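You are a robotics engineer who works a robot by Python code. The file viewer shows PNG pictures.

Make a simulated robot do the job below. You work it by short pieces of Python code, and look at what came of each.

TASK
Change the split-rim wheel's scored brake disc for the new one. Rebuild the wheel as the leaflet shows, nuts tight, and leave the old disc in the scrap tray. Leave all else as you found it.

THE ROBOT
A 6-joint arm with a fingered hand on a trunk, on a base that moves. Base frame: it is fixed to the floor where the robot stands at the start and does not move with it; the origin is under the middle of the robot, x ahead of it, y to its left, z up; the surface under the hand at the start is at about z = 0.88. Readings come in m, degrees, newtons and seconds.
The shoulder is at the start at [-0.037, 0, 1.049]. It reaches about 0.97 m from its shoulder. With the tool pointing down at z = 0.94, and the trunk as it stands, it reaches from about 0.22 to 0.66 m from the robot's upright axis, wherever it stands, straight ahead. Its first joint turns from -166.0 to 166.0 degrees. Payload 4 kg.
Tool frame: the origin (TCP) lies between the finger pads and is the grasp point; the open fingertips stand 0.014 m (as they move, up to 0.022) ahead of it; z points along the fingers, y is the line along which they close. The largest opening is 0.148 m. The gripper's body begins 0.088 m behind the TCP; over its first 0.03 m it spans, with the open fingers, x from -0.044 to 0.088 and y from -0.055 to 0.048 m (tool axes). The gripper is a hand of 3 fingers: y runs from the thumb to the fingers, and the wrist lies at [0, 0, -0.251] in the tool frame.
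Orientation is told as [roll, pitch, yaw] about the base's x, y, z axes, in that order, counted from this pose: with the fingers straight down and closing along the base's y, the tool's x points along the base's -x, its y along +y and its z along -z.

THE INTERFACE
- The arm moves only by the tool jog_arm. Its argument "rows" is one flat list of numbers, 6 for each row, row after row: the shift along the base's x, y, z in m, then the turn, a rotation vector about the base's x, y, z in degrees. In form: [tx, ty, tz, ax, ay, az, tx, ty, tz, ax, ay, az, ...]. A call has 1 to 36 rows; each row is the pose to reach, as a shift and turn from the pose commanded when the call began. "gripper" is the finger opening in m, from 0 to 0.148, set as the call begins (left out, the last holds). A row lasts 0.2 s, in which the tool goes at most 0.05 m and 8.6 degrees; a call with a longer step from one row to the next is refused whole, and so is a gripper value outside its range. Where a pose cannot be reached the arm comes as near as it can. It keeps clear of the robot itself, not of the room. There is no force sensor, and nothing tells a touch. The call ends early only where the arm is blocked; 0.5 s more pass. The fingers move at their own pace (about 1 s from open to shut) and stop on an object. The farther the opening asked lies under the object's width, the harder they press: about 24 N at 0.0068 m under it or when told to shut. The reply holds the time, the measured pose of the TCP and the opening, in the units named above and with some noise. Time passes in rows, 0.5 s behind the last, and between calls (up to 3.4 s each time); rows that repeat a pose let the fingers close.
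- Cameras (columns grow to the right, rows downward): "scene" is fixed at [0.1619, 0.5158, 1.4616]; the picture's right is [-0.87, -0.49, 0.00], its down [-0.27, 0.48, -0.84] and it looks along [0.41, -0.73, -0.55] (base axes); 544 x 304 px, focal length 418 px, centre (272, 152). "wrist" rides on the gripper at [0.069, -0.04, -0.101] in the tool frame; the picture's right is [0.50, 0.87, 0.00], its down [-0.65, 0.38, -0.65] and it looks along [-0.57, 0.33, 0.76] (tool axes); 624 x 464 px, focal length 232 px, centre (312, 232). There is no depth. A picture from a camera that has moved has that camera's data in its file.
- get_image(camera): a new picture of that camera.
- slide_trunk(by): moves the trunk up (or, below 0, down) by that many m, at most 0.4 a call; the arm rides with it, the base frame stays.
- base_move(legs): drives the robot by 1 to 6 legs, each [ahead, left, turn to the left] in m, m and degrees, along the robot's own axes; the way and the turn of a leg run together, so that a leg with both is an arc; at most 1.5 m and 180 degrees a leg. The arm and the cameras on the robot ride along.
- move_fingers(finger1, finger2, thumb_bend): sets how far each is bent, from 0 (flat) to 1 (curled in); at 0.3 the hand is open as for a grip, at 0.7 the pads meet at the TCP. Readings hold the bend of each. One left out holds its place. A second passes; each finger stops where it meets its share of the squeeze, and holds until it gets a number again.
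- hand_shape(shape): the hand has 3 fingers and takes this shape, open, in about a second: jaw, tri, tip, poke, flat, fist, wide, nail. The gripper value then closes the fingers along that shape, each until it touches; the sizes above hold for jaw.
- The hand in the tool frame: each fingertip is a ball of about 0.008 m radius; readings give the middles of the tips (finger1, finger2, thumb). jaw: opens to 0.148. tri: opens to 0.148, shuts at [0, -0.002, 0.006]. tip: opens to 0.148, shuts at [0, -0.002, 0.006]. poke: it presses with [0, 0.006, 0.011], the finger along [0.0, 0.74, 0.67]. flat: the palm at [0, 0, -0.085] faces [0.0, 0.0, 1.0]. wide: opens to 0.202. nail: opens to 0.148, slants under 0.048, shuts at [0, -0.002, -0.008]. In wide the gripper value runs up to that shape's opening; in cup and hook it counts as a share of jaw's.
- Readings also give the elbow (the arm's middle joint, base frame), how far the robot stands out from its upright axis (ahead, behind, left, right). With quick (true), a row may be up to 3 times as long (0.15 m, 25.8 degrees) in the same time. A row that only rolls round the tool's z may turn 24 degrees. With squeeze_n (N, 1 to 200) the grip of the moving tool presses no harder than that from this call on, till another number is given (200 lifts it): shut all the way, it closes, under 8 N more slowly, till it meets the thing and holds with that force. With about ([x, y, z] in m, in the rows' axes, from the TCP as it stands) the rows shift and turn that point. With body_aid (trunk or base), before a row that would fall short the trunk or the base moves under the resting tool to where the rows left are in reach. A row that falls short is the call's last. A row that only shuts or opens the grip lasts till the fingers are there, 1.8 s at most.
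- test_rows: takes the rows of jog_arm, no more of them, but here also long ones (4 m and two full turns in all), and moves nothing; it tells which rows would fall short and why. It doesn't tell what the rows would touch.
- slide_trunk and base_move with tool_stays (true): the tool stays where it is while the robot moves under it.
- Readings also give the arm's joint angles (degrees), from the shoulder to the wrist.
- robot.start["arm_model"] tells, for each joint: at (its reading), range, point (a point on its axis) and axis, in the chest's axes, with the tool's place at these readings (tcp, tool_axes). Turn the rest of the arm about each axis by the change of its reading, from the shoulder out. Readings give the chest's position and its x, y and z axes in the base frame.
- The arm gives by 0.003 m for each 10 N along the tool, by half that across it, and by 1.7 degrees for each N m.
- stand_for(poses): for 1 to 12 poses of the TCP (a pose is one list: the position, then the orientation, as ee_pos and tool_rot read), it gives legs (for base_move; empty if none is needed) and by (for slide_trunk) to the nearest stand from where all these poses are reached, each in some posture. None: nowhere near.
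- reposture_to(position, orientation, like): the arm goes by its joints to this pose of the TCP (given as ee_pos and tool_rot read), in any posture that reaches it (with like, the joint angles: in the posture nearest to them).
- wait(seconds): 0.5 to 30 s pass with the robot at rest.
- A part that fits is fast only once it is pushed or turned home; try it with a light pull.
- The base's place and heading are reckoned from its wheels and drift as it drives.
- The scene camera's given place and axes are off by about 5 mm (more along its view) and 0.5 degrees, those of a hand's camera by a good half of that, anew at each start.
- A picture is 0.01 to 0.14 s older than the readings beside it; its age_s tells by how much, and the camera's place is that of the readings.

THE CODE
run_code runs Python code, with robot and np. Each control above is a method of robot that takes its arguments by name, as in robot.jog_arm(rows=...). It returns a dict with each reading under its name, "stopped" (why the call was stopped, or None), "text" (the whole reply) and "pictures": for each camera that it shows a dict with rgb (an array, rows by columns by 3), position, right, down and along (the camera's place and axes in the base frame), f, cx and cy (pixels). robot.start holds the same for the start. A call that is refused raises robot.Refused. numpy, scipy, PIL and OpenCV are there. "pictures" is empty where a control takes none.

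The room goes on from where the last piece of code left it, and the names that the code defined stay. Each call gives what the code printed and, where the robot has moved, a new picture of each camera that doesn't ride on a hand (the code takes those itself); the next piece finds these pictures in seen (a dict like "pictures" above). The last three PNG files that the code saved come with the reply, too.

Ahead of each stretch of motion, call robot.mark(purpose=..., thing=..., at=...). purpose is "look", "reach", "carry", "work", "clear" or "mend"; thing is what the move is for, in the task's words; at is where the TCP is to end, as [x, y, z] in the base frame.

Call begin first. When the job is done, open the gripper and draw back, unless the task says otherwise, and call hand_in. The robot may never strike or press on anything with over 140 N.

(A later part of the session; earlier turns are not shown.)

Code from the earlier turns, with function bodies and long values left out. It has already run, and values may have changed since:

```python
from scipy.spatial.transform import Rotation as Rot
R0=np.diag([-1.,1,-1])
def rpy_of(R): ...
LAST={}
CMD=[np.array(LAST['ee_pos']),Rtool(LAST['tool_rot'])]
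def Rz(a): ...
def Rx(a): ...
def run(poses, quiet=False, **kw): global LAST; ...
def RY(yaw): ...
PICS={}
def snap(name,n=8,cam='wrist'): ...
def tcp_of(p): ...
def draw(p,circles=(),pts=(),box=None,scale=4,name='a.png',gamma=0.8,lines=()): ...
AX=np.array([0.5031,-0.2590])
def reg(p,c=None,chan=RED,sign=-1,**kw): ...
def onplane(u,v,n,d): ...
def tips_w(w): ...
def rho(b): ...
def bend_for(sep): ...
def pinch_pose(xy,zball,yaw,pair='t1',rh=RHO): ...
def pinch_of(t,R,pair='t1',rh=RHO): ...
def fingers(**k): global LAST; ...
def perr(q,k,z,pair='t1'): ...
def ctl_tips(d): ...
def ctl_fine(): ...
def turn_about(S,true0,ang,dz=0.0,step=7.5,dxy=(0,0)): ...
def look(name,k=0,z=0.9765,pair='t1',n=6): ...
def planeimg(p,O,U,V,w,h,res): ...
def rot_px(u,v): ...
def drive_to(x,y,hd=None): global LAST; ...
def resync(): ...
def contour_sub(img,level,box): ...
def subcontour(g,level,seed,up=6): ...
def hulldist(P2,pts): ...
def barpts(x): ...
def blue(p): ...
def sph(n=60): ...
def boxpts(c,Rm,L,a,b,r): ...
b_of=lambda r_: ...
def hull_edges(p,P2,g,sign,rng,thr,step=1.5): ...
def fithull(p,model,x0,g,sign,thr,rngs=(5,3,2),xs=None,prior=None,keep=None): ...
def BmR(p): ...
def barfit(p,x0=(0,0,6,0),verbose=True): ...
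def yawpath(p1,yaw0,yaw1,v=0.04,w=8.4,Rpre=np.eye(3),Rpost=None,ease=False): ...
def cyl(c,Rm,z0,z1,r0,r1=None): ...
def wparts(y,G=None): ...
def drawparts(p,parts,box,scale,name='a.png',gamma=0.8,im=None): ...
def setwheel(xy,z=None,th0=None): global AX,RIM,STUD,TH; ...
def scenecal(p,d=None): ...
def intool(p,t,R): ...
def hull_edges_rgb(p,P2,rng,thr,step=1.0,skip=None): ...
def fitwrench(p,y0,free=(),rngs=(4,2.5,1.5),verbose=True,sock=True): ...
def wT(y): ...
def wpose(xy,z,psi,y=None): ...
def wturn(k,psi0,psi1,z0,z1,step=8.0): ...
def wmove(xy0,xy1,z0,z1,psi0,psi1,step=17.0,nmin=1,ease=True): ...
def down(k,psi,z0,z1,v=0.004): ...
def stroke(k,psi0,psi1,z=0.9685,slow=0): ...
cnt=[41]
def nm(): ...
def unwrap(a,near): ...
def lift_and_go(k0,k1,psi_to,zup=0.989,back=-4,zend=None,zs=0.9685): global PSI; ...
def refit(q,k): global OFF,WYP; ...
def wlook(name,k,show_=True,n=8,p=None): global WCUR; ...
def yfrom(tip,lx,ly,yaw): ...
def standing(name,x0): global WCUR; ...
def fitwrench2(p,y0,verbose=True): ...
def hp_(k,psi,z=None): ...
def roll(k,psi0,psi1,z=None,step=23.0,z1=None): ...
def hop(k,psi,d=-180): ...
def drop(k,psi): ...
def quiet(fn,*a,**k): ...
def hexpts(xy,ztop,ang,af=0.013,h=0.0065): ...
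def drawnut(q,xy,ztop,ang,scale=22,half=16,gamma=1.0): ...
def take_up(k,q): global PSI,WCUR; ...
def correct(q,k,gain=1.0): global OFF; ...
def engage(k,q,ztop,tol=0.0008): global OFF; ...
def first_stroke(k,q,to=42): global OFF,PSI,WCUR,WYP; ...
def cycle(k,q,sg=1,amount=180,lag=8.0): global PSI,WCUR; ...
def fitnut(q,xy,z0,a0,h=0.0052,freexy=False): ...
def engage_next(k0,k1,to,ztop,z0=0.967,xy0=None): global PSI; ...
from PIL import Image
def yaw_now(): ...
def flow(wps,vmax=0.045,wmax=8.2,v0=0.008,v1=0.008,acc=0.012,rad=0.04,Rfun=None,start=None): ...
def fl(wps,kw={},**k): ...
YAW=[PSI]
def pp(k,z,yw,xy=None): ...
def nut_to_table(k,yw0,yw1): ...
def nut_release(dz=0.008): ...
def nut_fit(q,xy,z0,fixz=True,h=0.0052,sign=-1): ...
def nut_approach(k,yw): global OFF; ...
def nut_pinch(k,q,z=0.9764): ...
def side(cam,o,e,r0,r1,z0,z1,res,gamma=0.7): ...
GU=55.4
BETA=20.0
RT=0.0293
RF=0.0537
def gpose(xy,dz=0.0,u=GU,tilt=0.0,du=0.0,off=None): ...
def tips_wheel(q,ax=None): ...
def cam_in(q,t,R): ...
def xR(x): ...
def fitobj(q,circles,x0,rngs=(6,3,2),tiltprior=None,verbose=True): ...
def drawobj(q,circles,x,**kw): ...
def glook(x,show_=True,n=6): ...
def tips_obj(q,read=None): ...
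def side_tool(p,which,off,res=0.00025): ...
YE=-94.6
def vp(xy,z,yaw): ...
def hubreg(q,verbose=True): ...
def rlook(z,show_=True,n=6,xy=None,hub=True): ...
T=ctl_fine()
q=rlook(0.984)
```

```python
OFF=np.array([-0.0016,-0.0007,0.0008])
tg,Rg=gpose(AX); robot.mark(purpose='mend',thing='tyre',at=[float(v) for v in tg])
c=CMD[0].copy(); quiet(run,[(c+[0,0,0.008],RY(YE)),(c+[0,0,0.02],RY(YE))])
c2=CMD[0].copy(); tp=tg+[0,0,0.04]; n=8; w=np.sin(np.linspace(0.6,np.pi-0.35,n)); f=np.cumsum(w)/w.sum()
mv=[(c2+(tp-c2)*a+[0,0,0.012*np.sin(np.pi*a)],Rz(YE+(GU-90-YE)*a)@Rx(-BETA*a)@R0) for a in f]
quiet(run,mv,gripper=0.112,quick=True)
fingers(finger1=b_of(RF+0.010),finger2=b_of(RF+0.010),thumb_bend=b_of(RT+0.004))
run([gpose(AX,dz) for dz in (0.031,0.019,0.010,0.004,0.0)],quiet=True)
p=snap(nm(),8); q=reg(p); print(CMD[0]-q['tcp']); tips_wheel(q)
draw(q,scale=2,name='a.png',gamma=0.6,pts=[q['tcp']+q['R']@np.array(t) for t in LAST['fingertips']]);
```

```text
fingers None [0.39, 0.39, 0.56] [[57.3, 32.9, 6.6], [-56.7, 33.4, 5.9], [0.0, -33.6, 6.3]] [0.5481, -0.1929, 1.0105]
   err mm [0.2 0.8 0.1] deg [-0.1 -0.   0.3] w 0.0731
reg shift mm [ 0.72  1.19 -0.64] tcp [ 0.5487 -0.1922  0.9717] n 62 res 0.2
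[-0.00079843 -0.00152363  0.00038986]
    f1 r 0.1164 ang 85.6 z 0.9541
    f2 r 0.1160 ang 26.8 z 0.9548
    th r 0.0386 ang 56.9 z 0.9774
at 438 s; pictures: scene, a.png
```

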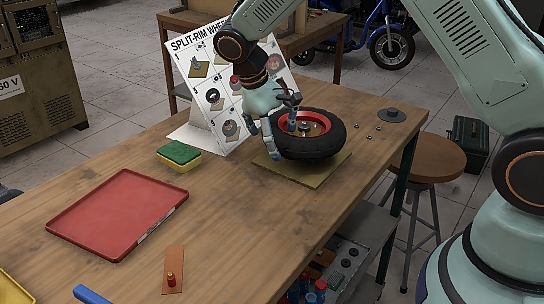

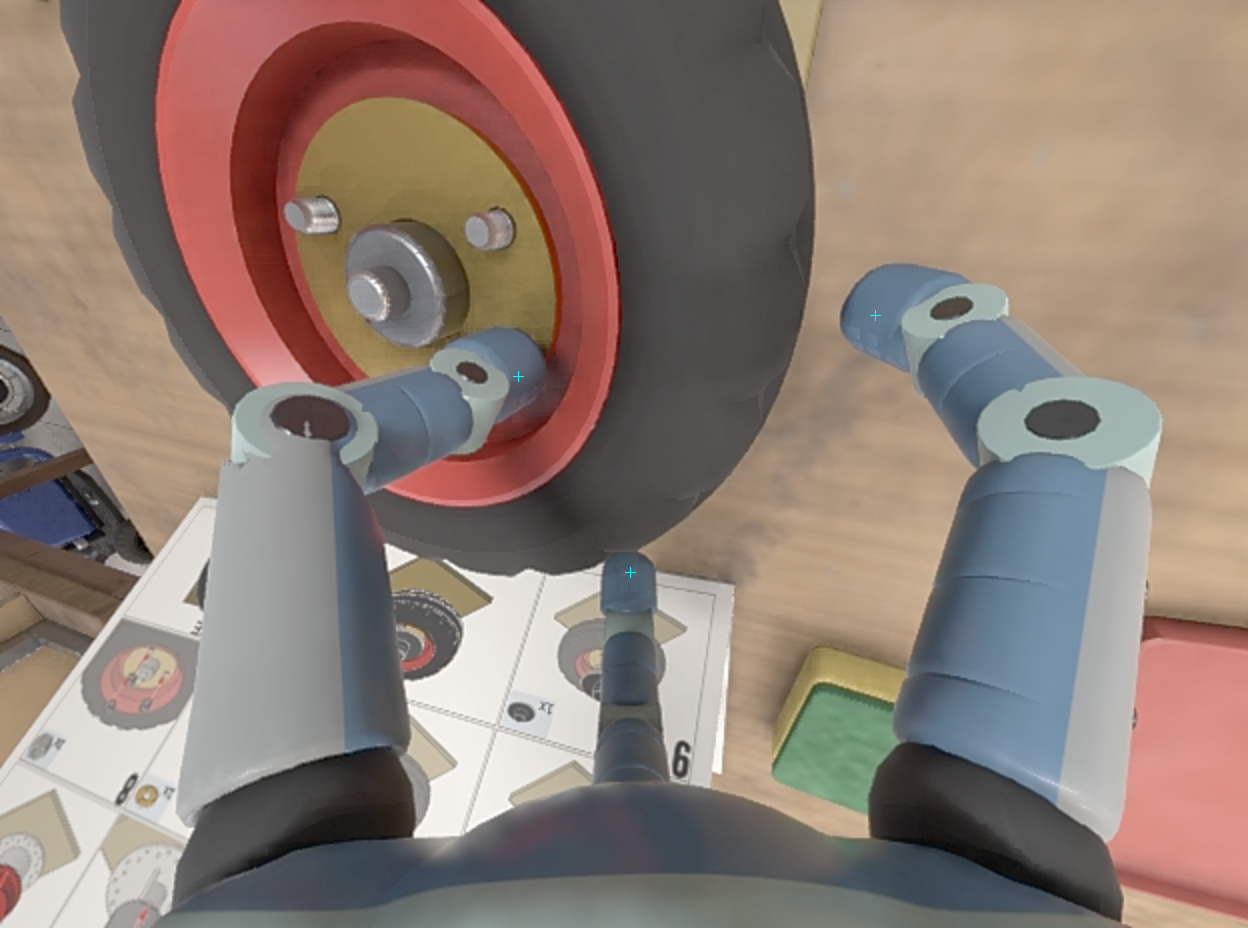

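```python
OFF=np.array([-0.0007,-0.0015,0.0004])
run([gpose(AX,-0.0003,du=-0.0015)],quiet=True)
fingers(finger1=b_of(RF-0.010),finger2=b_of(RF-0.010),thumb_bend=0.78)
q=rlook(0.984); tips_obj(q)
p=PICS['w%d'%cnt[0]]
Image.fromarray(np.hstack([side_tool(p,0,0.0095),side_tool(p,2,0.0095)])).save('b.png'); print(rpy_of(q['R']))
```

```text
err mm [-0.5  1.7  0.2] deg [-0.1 -0.   0.3] w 0.0731
  fingers None [0.45, 0.44, 0.65] [[47.5, 28.9, 7.3], [-47.1, 29.0, 7.1], [0.0, -21.9, 8.6]] [0.5476, -0.197, 0.975]
  obj [ 0.5082 -0.254   0.9833] tilt xy [-0.22 -0.13] n [64, 70, 67] res 0.23
  rim-hub mm [-0.7   0.24] hub seen off [ 0.29 -1.83] cmd-prior [ 0.4  0.6 -2.8] rim in hand [  0.01 -68.48  16.35] tilt in hand [  0.1 -20.3] [0.45, 0.44, 0.65] [[47.5, 28.9, 7.3], [-47.1, 29.0, 7.1], [0.0, -21.9, 8.6]]
    f1 r 0.1056 ang 82.4 z 0.9575
    f2 r 0.1055 ang 29.2 z 0.9575
    th r 0.0463 ang 55.6 z 0.9742
[-20.81687934  -0.16091979 -34.35107208]
at 439 s; pictures: scene, a.png, b.png
```

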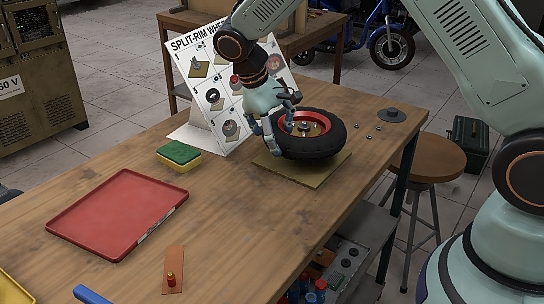

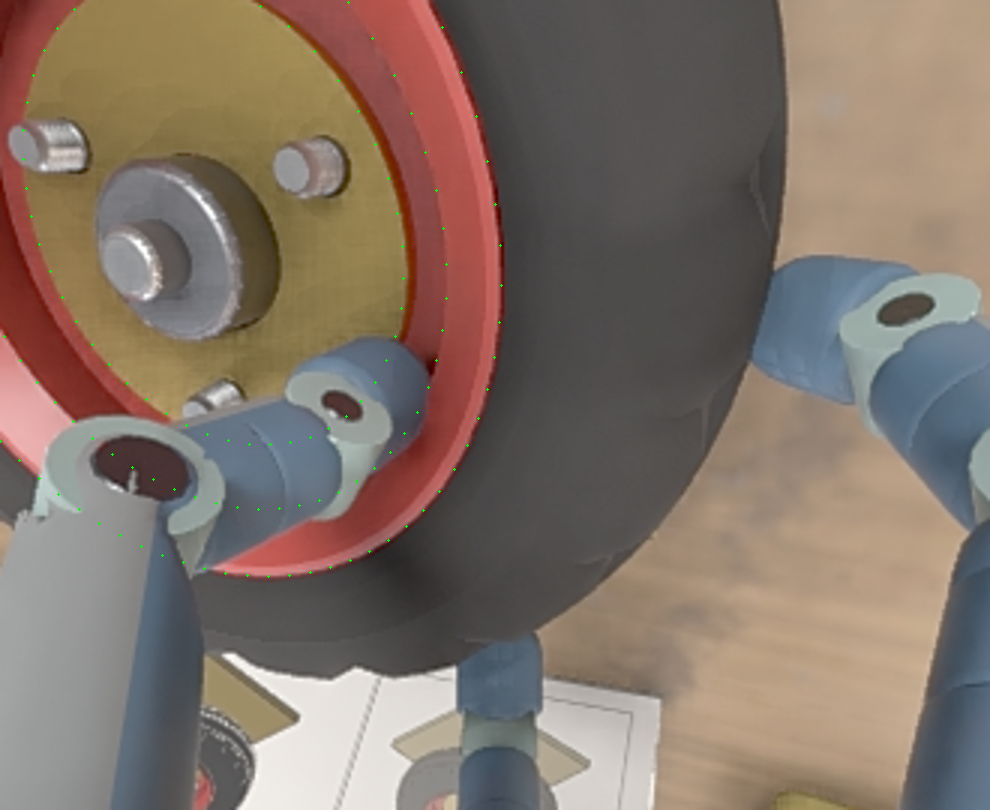

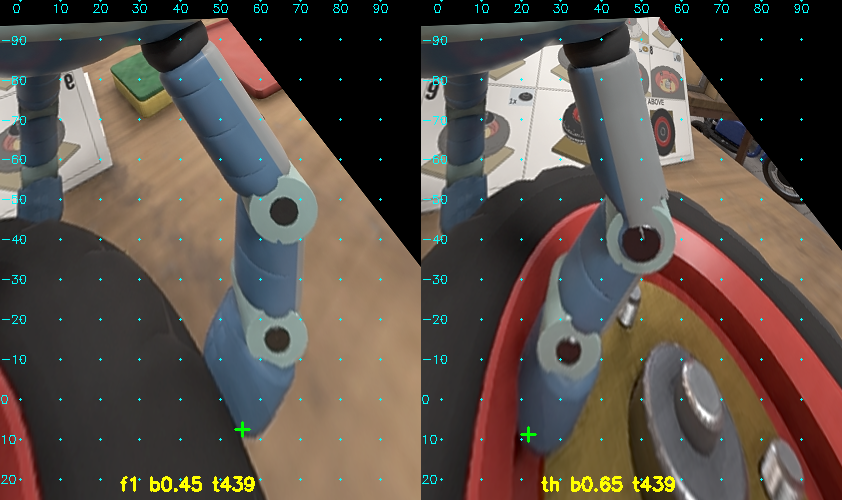

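```python
fingers(thumb_bend=0.612)
q=rlook(0.984,show_=False); tips_obj(q); print(rpy_of(q['R']))
fingers(thumb_bend=0.78)
q=rlook(0.984); tips_obj(q)
p=PICS['w%d'%cnt[0]]
Image.fromarray(np.hstack([side_tool(p,0,0.0095),side_tool(p,2,0.0095)])).save('b.png'); print(rpy_of(q['R']))
```

```text
fingers None [0.46, 0.46, 0.6] [[44.8, 25.7, 7.4], [-45.0, 25.0, 7.0], [0.1, -31.5, 8.4]] [0.5487, -0.1916, 0.9725]
  obj [ 0.5077 -0.2535  0.9842] tilt xy [-0.12 -0.2 ] n [60, 73, 66] res 0.20
  rim-hub mm [-1.    0.53] hub seen off [ 0.12 -1.69] cmd-prior [-1.8 -3.2 -1.2] rim in hand [  0.29 -73.58  14.39] tilt in hand [  0.1 -19.6] [0.46, 0.46, 0.6] [[44.8, 25.7, 7.4], [-45.0, 25.0, 7.0], [0.1, -31.5, 8.4]]
    f1 r 0.1055 ang 80.6 z 0.9561
    f2 r 0.1054 ang 30.2 z 0.9566
    th r 0.0416 ang 55.4 z 0.9746
[-19.98083113  -0.14730482 -34.39148047]
  fingers None [0.46, 0.46, 0.64] [[44.5, 27.2, 7.1], [-45.1, 27.2, 7.0], [-0.4, -24.3, 8.9]] [0.5477, -0.1943, 0.9741]
  obj [ 0.5073 -0.2534  0.9839] tilt xy [-0.19 -0.25] n [62, 70, 67] res 0.23
  rim-hub mm [-0.73  0.58] hub seen off [-0.57 -1.62] cmd-prior [ 0.  -1.7 -2.6] rim in hand [  0.04 -70.89  15.56] tilt in hand [  0.2 -19.8] [0.46, 0.46, 0.64] [[44.5, 27.2, 7.1], [-45.1, 27.2, 7.0], [-0.4, -24.3, 8.9]]
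    f1 r 0.1049 ang 80.8 z 0.9575
    f2 r 0.1051 ang 30.3 z 0.9573
    th r 0.0460 ang 55.1 z 0.9735
[-20.26151183  -0.13106757 -34.36961872]
at 441 s; pictures: scene, a.png, b.png
```

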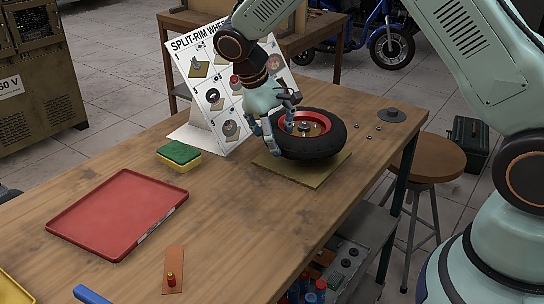

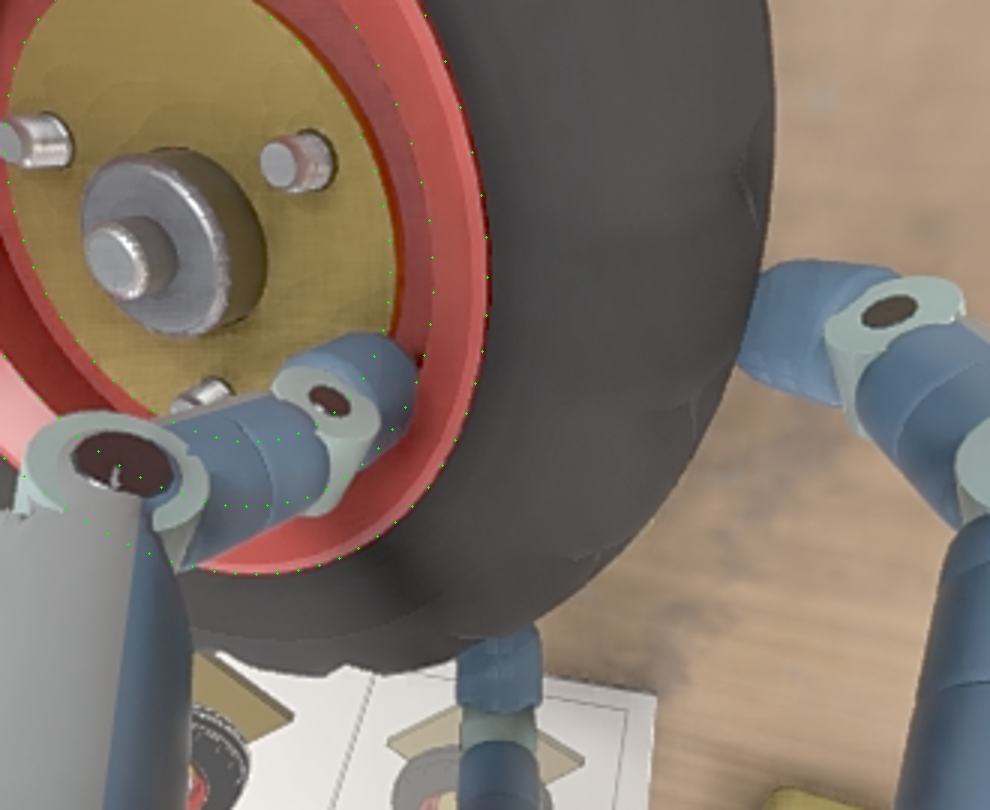

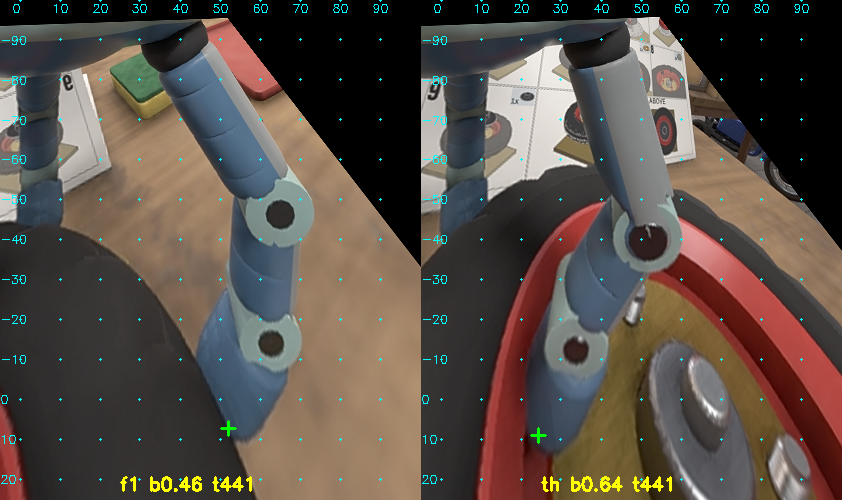

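```python
robot.mark(purpose='carry',thing='tyre',at=[0.546,0.043,0.912])
run([gpose(AX,0.002,du=-0.001,tilt=1),gpose(AX,0.004,du=-0.0005,tilt=2.2),gpose(AX,0.006,du=-0.0002,tilt=3.5)],quiet=True)
q=rlook(0.985); tips_obj(q); print(rpy_of(q['R']))
p=PICS['w%d'%cnt[0]]
Image.fromarray(np.hstack([side_tool(p,0,0.0095),side_tool(p,2,0.0095)])).save('b.png')
```

```text
err mm [ 0.2  0.9 -1.8] deg [ 0.4 -0.3  0.1] w 0.0533
  obj [ 0.5083 -0.254   0.9848] tilt xy [ 0.31 -0.44] n [62, 67, 67] res 0.30
  rim-hub mm [-1.52 -0.1 ] hub seen off [ 1.2  -1.51] cmd-prior [-0.7 -0.7  1.4] rim in hand [ -0.02 -70.34  20.48] tilt in hand [  0.2 -22.8] [0.46, 0.46, 0.64] [[44.5, 27.2, 7.1], [-45.1, 27.2, 7.0], [-0.4, -24.3, 8.9]]
    f1 r 0.1048 ang 80.7 z 0.9571
    f2 r 0.1050 ang 30.1 z 0.9568
    th r 0.0469 ang 55.1 z 0.9757
[-22.91828005   0.02990517 -34.48264785]
at 442 s; pictures: scene, a.png, b.png
```

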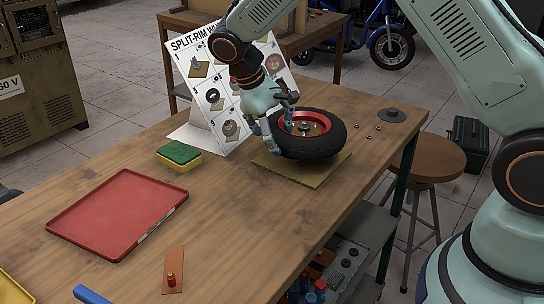

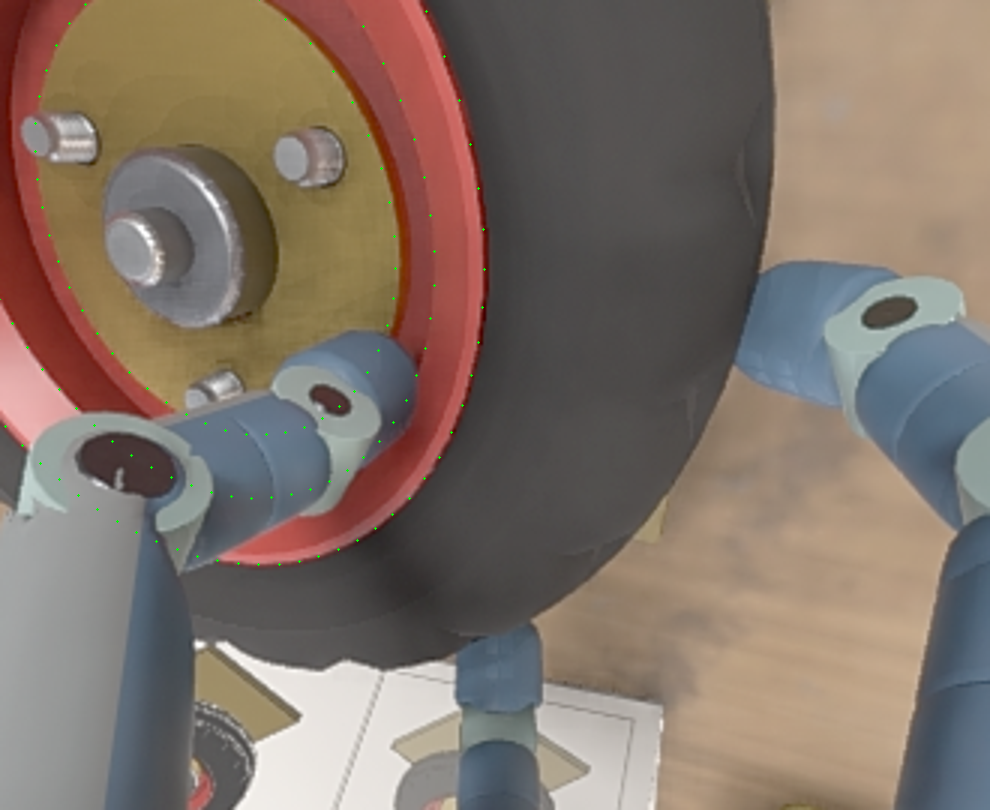

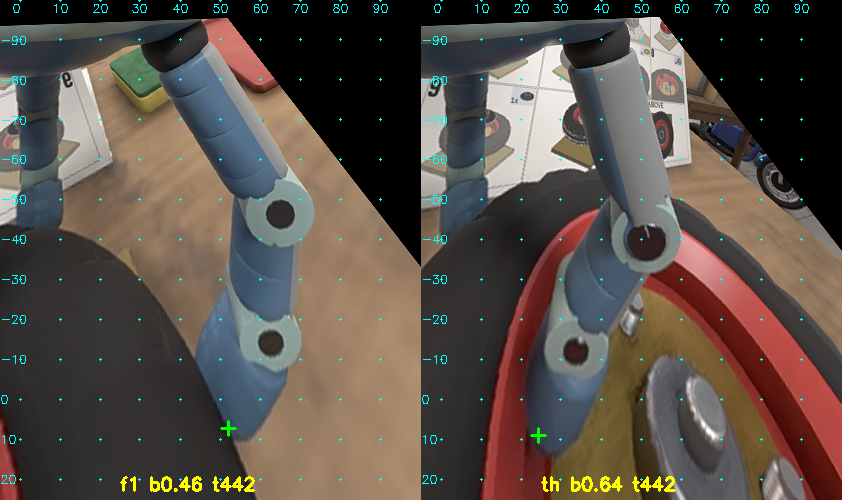

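```python
byt={PICS[k_]['read']['time_s']:k_ for k_ in PICS if PICS[k_]['rgb'].shape[1]==624 and PICS[k_].get('read') and 'time_s' in PICS[k_]['read']}; print(list(byt.items())[-8:])
ts=sorted(byt)[-4:]
ims=[draw(PICS[byt[t_]],box=(245,150,335,230),scale=8,name=None,gamma=0.55) for t_ in ts]
Image.fromarray(np.vstack([np.hstack(ims[:2]),np.hstack(ims[2:])])).save('a.png')
for t_ in ts+[397.5,399.3,400.2,401.1,402.0]:
    p=PICS[byt[t_]]; t0,R_=tcp_of(p); er=Rot.from_matrix(R_@p['cmd'][1].T).as_rotvec(degrees=True); Rw=Rz(GU-90)
    print(t_,'cam-based dev mm (tang,u,z)',np.round(Rw.T@(t0-p['cmd'][0])*1000,1),'read',np.round(Rw.T@(np.array(p['read']['ee_pos'])-p['cmd'][0])*1000,1),'rot',np.round(Rw.T@er,2),np.round(p['spread']*1000,2))
```

```text
[(429.9, 'w198'), (430.8, 'w199'), (432.1, 'w201'), (437.5, 'w202'), (439.2, 'w203'), (440.5, 'w204'), (441.4, 'w205'), (442.4, 'w206')]
439.2 cam-based dev mm (tang,u,z) [-0.3 -0.1  2.1] read [ 0.4 -1.2  3.6] rot [-0.83 -0.12  0.3 ] [0. 0. 0.]
440.5 cam-based dev mm (tang,u,z) [1.2 3.5 1.2] read [-1.8  3.9  1.1] rot [ 0.04 -0.19  0.22] [0. 0. 0.]
441.4 cam-based dev mm (tang,u,z) [-0.9  1.6  2.5] read [-1.1  1.1  2.7] rot [-0.22 -0.06  0.26] [0. 0. 0.]
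442.4 cam-based dev mm (tang,u,z) [ 0.8  1.1 -1. ] read [-0.4  0.9 -1.8] rot [0.66 0.06 0.13] [0. 0. 0.]
397.5 cam-based dev mm (tang,u,z) [ 2.9  1.  -0.9] read [ 0.8  0.5 -0.4] rot [-0.05  0.27  0.09] [0. 0. 0.]
399.3 cam-based dev mm (tang,u,z) [0.7 1.1 0.9] read [ 0.8 -1.1  0.9] rot [-0.12  0.24  0.06] [0. 0. 0.]
400.2 cam-based dev mm (tang,u,z) [0.6 0.9 1.1] read [ 0.7 -1.3  1.1] rot [-0.14  0.23  0.05] [0. 0. 0.]
401.1 cam-based dev mm (tang,u,z) [ 1.1  0.9 -1.4] read [ 0.5  1.  -1.4] rot [0.14 0.27 0.01] [0. 0. 0.]
402.0 cam-based dev mm (tang,u,z) [ 0.6  0.3 -0.8] read [ 0.6  1.3 -0.8] rot [ 0.56  0.04 -0.06] [0. 0. 0.]
at 442 s; pictures: a.png
```

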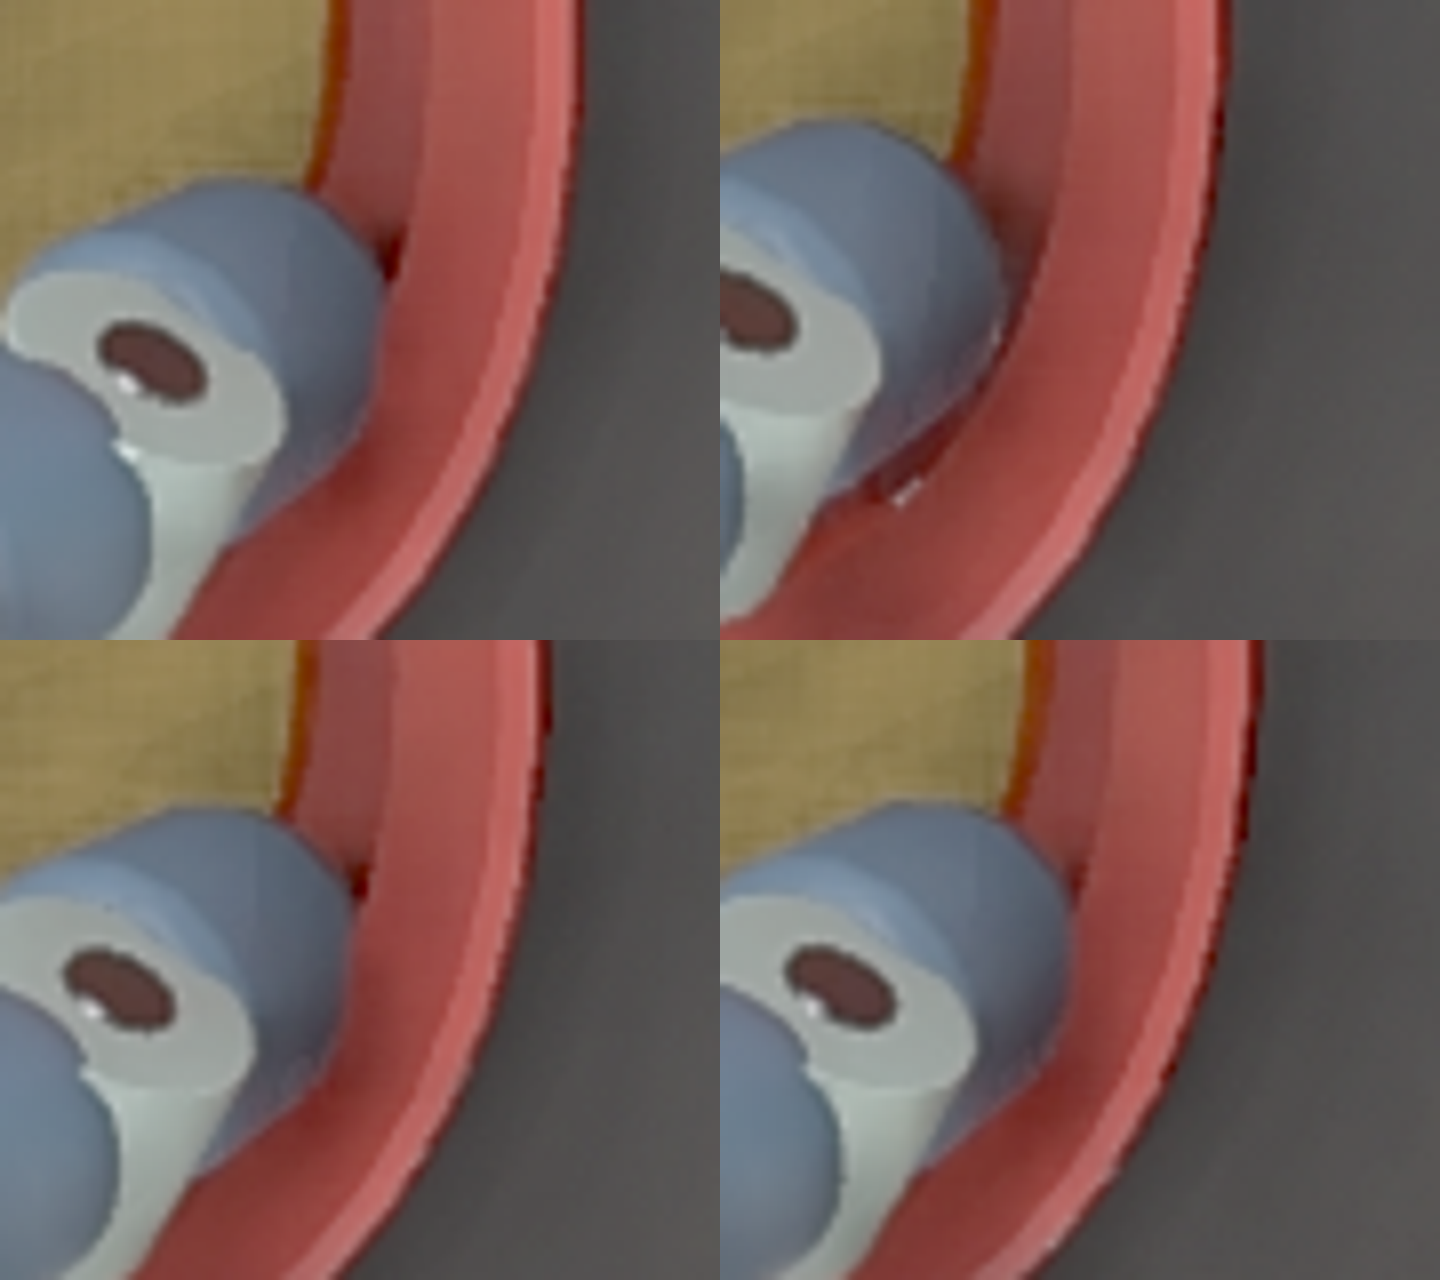

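```python
robot.mark(purpose='mend',thing='outer rim',at=[float(AX[0]),float(AX[1]),0.982])
quiet(run,[gpose(AX,0.003,du=-0.001,tilt=2.5)])
fingers(finger1=b_of(RF+0.006),finger2=b_of(RF+0.006),thumb_bend=b_of(0.036))
quiet(run,[gpose(AX,dz,du=-0.001,tilt=2.5) for dz in (0.010,0.024,0.04)])
OFF=np.array([0.0,-0.0003,0.0012])
c2=CMD[0].copy(); tp=np.r_[AX,1.004]+OFF; n=8; w=np.sin(np.linspace(0.6,np.pi-0.35,n)); f=np.cumsum(w)/w.sum()
mv=[(c2+(tp-c2)*a+[0,0,0.016*np.sin(np.pi*a)],Rz(GU-90+(YE-GU+90)*a)@Rx(-(BETA+2.5)*(1-a))@R0) for a in f]
quiet(run,mv,quick=True); YAW[0]=YE
fingers(finger1=b_of(0.040),finger2=b_of(0.040),thumb_bend=b_of(0.040))
q=rlook(0.984,show_=False); tips_obj(q)
```

```text
fingers None [0.42, 0.42, 0.54] [[51.7, 29.9, 5.8], [-52.1, 30.6, 6.2], [0.2, -37.6, 5.9]] [0.5482, -0.1944, 0.9744]
  fingers None [0.52, 0.52, 0.52] [[35.6, 21.0, 6.4], [-35.6, 20.9, 6.0], [0.0, -41.7, 5.8]] [0.5084, -0.2521, 1.0048]
  obj [ 0.5084 -0.2531  0.9842] tilt xy [-0.18 -0.15] n [69, 75, 80] res 0.21
  rim-hub mm [-0.61 -0.18] hub seen off [ 0.46 -0.57] cmd-prior [ 0.3 -0.3  0.1] rim in hand [-0.72  0.27 20.93] tilt in hand [ 0.1 -0.3] [0.52, 0.52, 0.52] [[35.6, 21.0, 6.4], [-35.6, 20.9, 6.0], [0.0, -41.7, 5.8]]
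    f1 r 0.0418 ang 55.7 z 0.9979
    f2 r 0.0406 ang -63.8 z 0.9981
    th r 0.0419 ang 174.6 z 0.9988
at 448 s; pictures: scene
```

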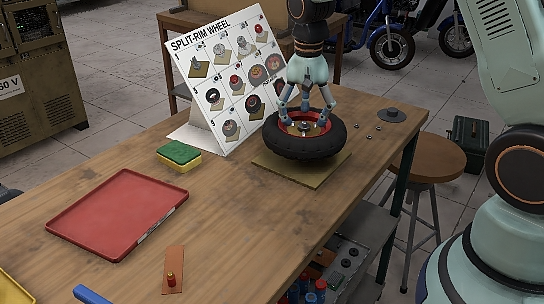

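```python
OFF=np.array([0.0,-0.0006,0.0008])
run([vp(AX,z,YE) for z in (0.996,0.988,0.983,0.9805,0.9795)],quiet=True)
q=rlook(0.984); tips_obj(q); print(rpy_of(q['R']))
p=PICS['w%d'%cnt[0]]
Image.fromarray(np.hstack([side_tool(p,0,0.0095),side_tool(p,2,0.0095)])).save('b.png')
```

```text
err mm [-0.2 -0.6  0.6] deg [-0.1  0.1  0.1] w 0.0555
  obj [ 0.5089 -0.2536  0.9831] tilt xy [-0.32  0.01] n [71, 69, 71] res 0.17
  rim-hub mm [-0.06 -0.57] hub seen off [ 0.42 -0.64] cmd-prior [-0.   0.5 -0.4] rim in hand [-0.09  0.35 -2.45] tilt in hand [ 0.3 -0. ] [0.52, 0.52, 0.52] [[35.5, 20.0, 5.5], [-34.8, 20.9, 6.7], [0.0, -41.7, 5.8]]
    f1 r 0.0407 ang 56.7 z 0.9756
    f2 r 0.0403 ang -63.8 z 0.9741
    th r 0.0421 ang 175.4 z 0.9752
[ -0.00037188  -0.06598446 -94.47092368]
at 449 s; pictures: scene, a.png, b.png
```

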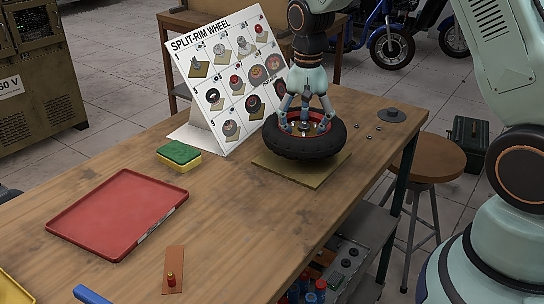

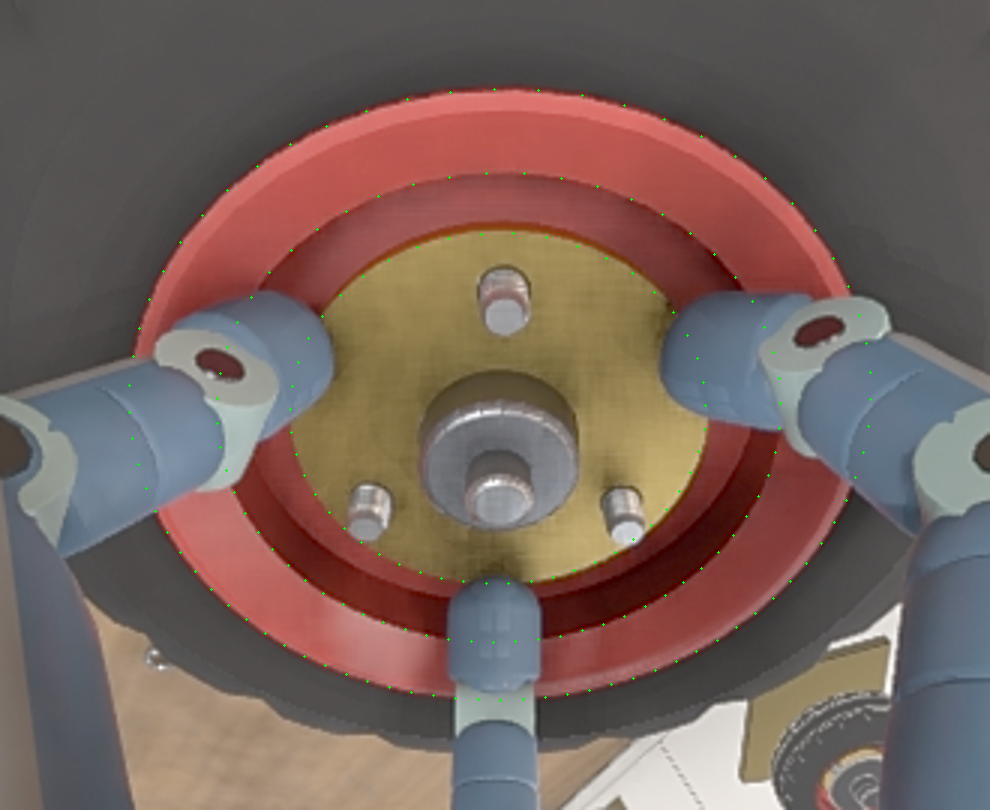

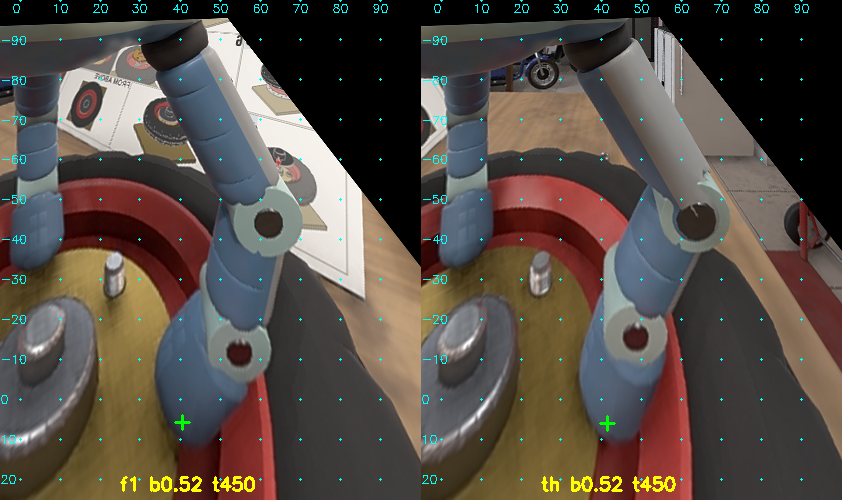

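```python
EXP=dict(finger1=b_of(0.0452),finger2=b_of(0.0452),thumb_bend=b_of(0.0448))
fingers(**EXP); print(LAST['gripper_width'])
q=rlook(0.984); tips_obj(q); print(rpy_of(q['R']))
p=PICS['w%d'%cnt[0]]
Image.fromarray(np.hstack([side_tool(p,0,0.0095),side_tool(p,2,0.0095)])).save('b.png')
```

```text
fingers None [0.52, 0.52, 0.5] [[36.8, 19.0, 3.8], [-37.8, 19.6, 4.5], [0.2, -44.1, 5.6]] [0.5093, -0.2523, 0.982]
0.0579
  obj [ 0.5091 -0.2523  0.9837] tilt xy [-0.13  0.31] n [72, 71, 76] res 0.19
  rim-hub mm [-0.07 -0.42] hub seen off [0.59 0.54] cmd-prior [-1.3 -0.5 -1.6] rim in hand [ 0.19 -0.81 -1.72] tilt in hand [0.1 0.8] [0.52, 0.52, 0.5] [[36.8, 19.0, 3.8], [-37.8, 19.6, 4.5], [0.2, -44.1, 5.6]]
    f1 r 0.0417 ang 57.0 z 0.9782
    f2 r 0.0432 ang -66.1 z 0.9774
    th r 0.0432 ang 175.5 z 0.9755
[  0.52079398  -0.09667657 -94.48794158]
at 451 s; pictures: scene, a.png, b.png
```

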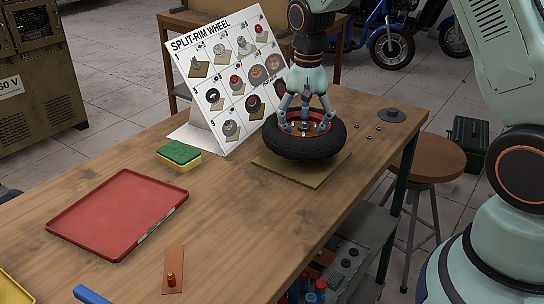

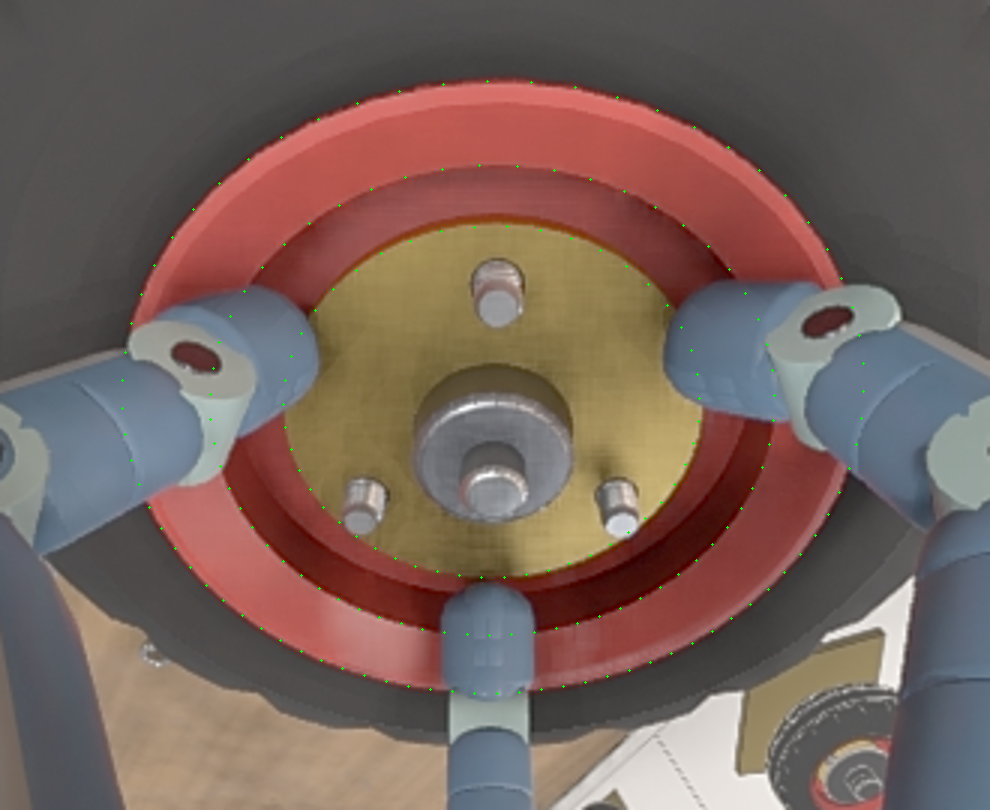

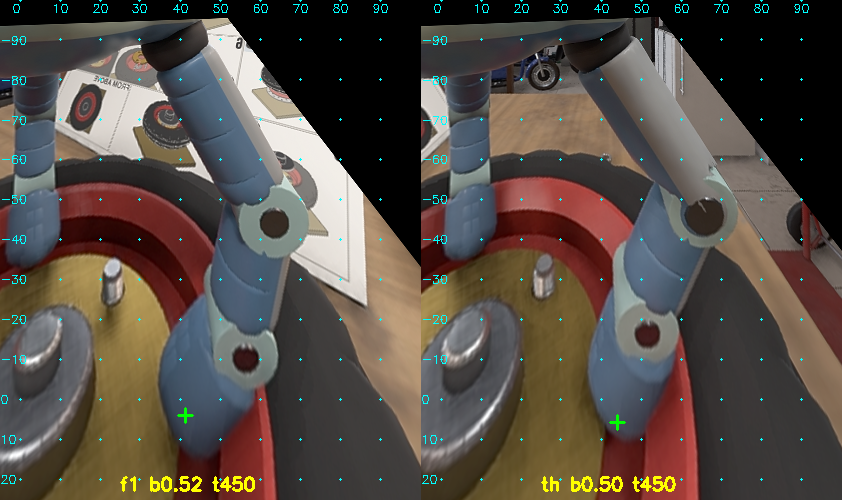

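```python
robot.mark(purpose='carry',thing='outer rim',at=[0.595,-0.43,0.902])
OFF=np.array([0.0,-0.0003,0.0008])
run([vp(AX+[0.0007,0],0.982,YE),vp(AX+[0.0014,0],0.9855,YE),vp(AX+[0.0016,0],0.989,YE)],quiet=True); print(LAST['time_s'],LAST['gripper_width'])
q=rlook(0.989); tips_obj(q)
```

```text
err mm [-1.5 -0.2 -0.9] deg [0.  0.1 0. ] w 0.0634
451.6 0.0634
  obj [ 0.5079 -0.2526  0.9828] tilt xy [-0.1   0.02] n [71, 71, 83] res 0.22
  rim-hub mm [ 0.   -0.72] hub seen off [-0.73  0.49] cmd-prior [0.9 0.5 0.5] rim in hand [ 0.41 -1.43  6.47] tilt in hand [ 0.1 -0.1] [0.49, 0.49, 0.51] [[40.5, 23.8, 6.2], [-41.7, 24.1, 6.0], [0.4, -43.0, 6.2]]
    f1 r 0.0474 ang 53.2 z 0.9837
    f2 r 0.0493 ang -63.3 z 0.9838
    th r 0.0416 ang 175.5 z 0.9837
at 452 s; pictures: scene, a.png
```

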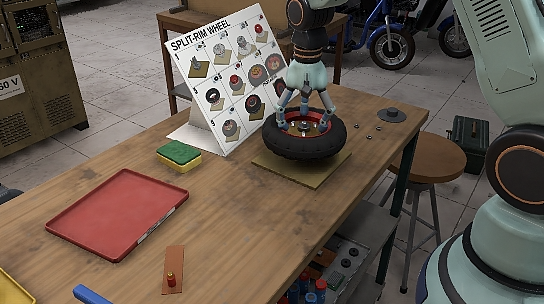

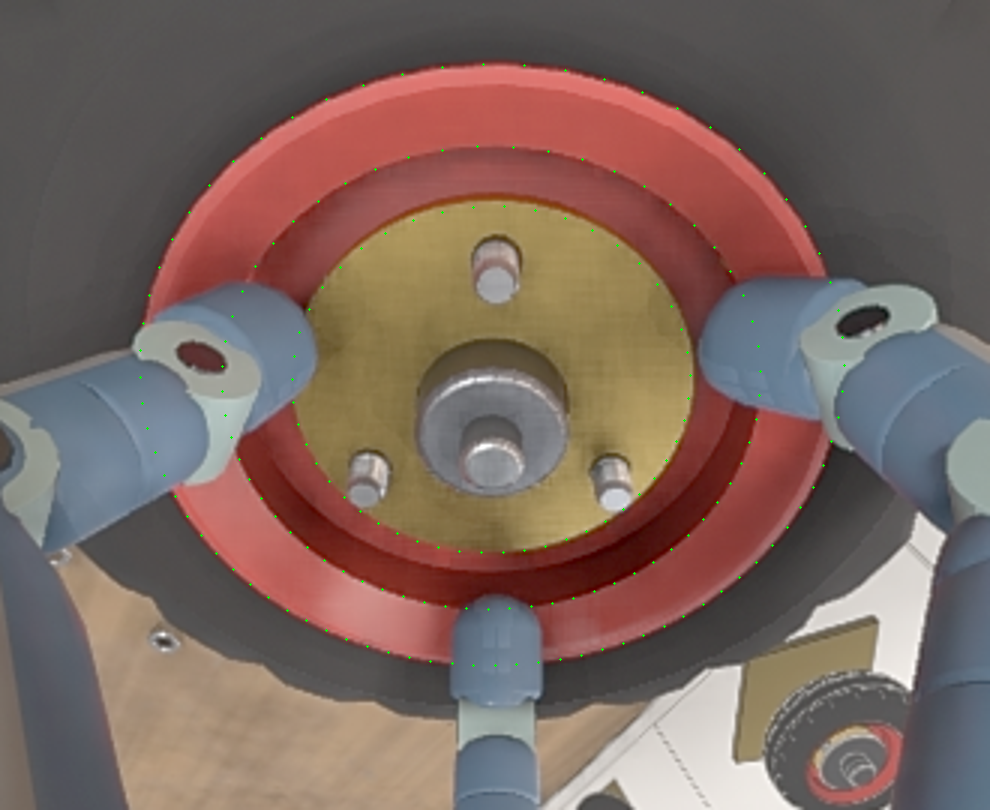

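```python
robot.mark(purpose='mend',thing='outer rim',at=[float(AX[0]),float(AX[1]),0.981])
TE=2.0
def ep(xy,z,yaw=None,te=None):
    yaw=YE if yaw is None else yaw
    return (np.r_[xy,z]+OFF,Rz(yaw)@Rx(TE if te is None else te)@R0)
print((ep(AX,0.98)[1]@np.array([0,-0.042,0.006])))
fingers(finger1=b_of(0.0395),finger2=b_of(0.0395),thumb_bend=b_of(0.0405))
OFF=np.array([0.0,-0.0003,0.0008])
run([ep(AX+[0.0005,0],0.986,te=1),ep(AX,0.9825),ep(AX,0.9803)],quiet=True)
q=rlook(0.984,show_=False); tips_obj(q); print(rpy_of(q['R']))
```

```text
[-0.04163049  0.00334951 -0.00746212]
  fingers None [0.53, 0.53, 0.52] [[34.3, 20.3, 5.6], [-33.3, 20.2, 5.4], [0.4, -41.6, 6.3]] [0.509, -0.2539, 0.9898]
   err mm [-0.2 -0.5  1.6] deg [ 0.1 -0.   0.1] w 0.0541
  obj [ 0.5085 -0.2532  0.9838] tilt xy [-0.3  -0.07] n [71, 70, 67] res 0.19
  rim-hub mm [-0.37  0.02] hub seen off [ 0.24 -0.81] cmd-prior [-0.2  0.5 -0.8] rim in hand [-0.03 -0.26 -1.98] tilt in hand [0.4 1.9] [0.54, 0.53, 0.52] [[33.0, 20.1, 5.6], [-33.3, 20.2, 5.4], [0.4, -41.6, 6.3]]
    f1 r 0.0390 ang 53.6 z 0.9768
    f2 r 0.0391 ang -62.5 z 0.9765
    th r 0.0410 ang 174.9 z 0.9737
[  2.03663373   0.13425227 -94.43759482]
at 454 s; pictures: scene
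```

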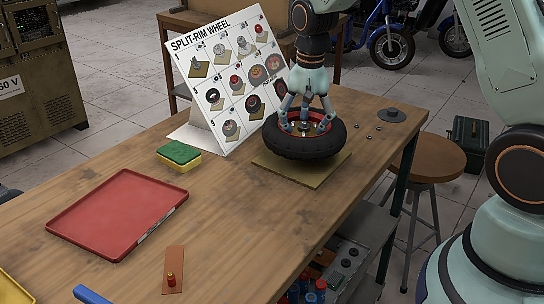

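```python
EXP=dict(finger1=b_of(0.048),finger2=b_of(0.048),thumb_bend=b_of(0.046))
fingers(**EXP); print(LAST['gripper_width'])
q=rlook(0.984); tips_obj(q); print(rpy_of(q['R']))
p=PICS['w%d'%cnt[0]]
Image.fromarray(np.hstack([side_tool(p,0,0.0115),side_tool(p,2,0.0095)])).save('b.png')
```

```text
fingers None [0.52, 0.51, 0.48] [[35.4, 21.0, 4.5], [-36.8, 19.8, 4.6], [-0.2, -44.5, 4.7]] [0.509, -0.2527, 0.9831]
0.0597
  obj [ 0.5074 -0.253   0.984 ] tilt xy [-0.23  0.05] n [71, 69, 77] res 0.24
  rim-hub mm [-0.8   0.28] hub seen off [-0.39 -0.94] cmd-prior [-0.9  0.4 -1.7] rim in hand [-0.1  -2.02 -1.24] tilt in hand [0.4 2.7] [0.52, 0.51, 0.48] [[35.4, 21.0, 4.5], [-36.8, 19.8, 4.6], [-0.2, -44.5, 4.7]]
    f1 r 0.0425 ang 52.5 z 0.9790
    f2 r 0.0428 ang -63.2 z 0.9783
    th r 0.0422 ang 175.8 z 0.9755
[  2.64467867   0.15571523 -94.29239992]
at 455 s; pictures: scene, a.png, b.png
```

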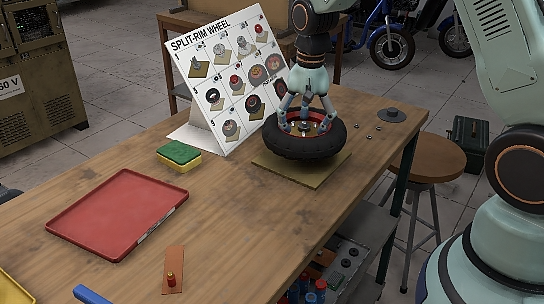

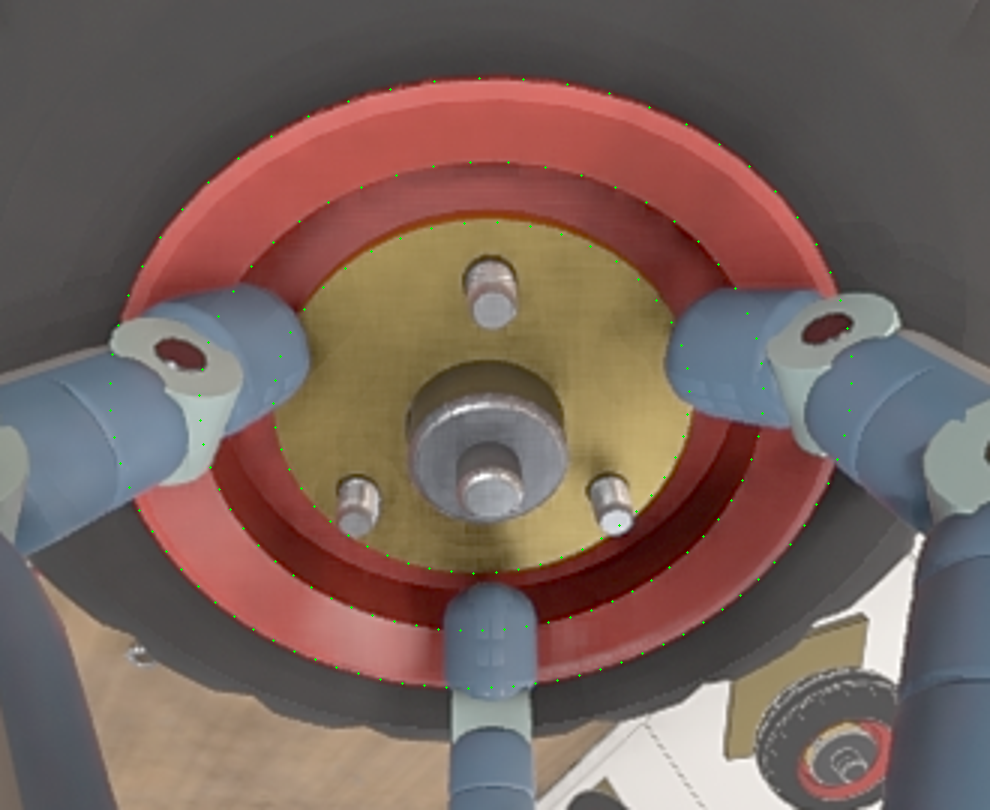

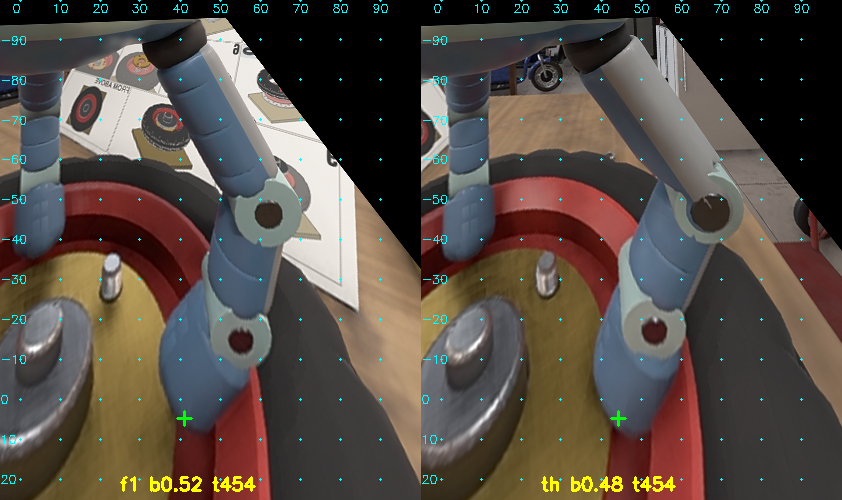

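```python
robot.mark(purpose='carry',thing='outer rim',at=[0.595,-0.43,0.902])
run([ep(AX+[0.0012,0.0001],0.9825),ep(AX+[0.0022,0.0003],0.9855),ep(AX+[0.0025,0.0003],0.989)],quiet=True); print(LAST['time_s'],LAST['gripper_width'])
q=rlook(0.989); tips_obj(q)
```

```text
err mm [ 2.2  0.1 -0.4] deg [ 0.2 -0.5  0.2] w 0.0675
455.6 0.0675
  obj [ 0.5088 -0.2526  0.9856] tilt xy [0.33 2.86] n [71, 69, 83] res 0.26
  rim-hub mm [-0.33 -0.04] hub seen off [ 0.54 -0.2 ] cmd-prior [-1.6  0.5  0.3] rim in hand [-0.05 -4.04  3.69] tilt in hand [0.1 5.4] [0.49, 0.49, 0.48] [[39.4, 24.8, 4.4], [-41.0, 25.4, 4.8], [-0.3, -47.1, 5.1]]
    f1 r 0.0488 ang 49.5 z 0.9855
    f2 r 0.0504 ang -58.7 z 0.9850
    th r 0.0427 ang 176.0 z 0.9779
at 456 s; pictures: scene, a.png
```

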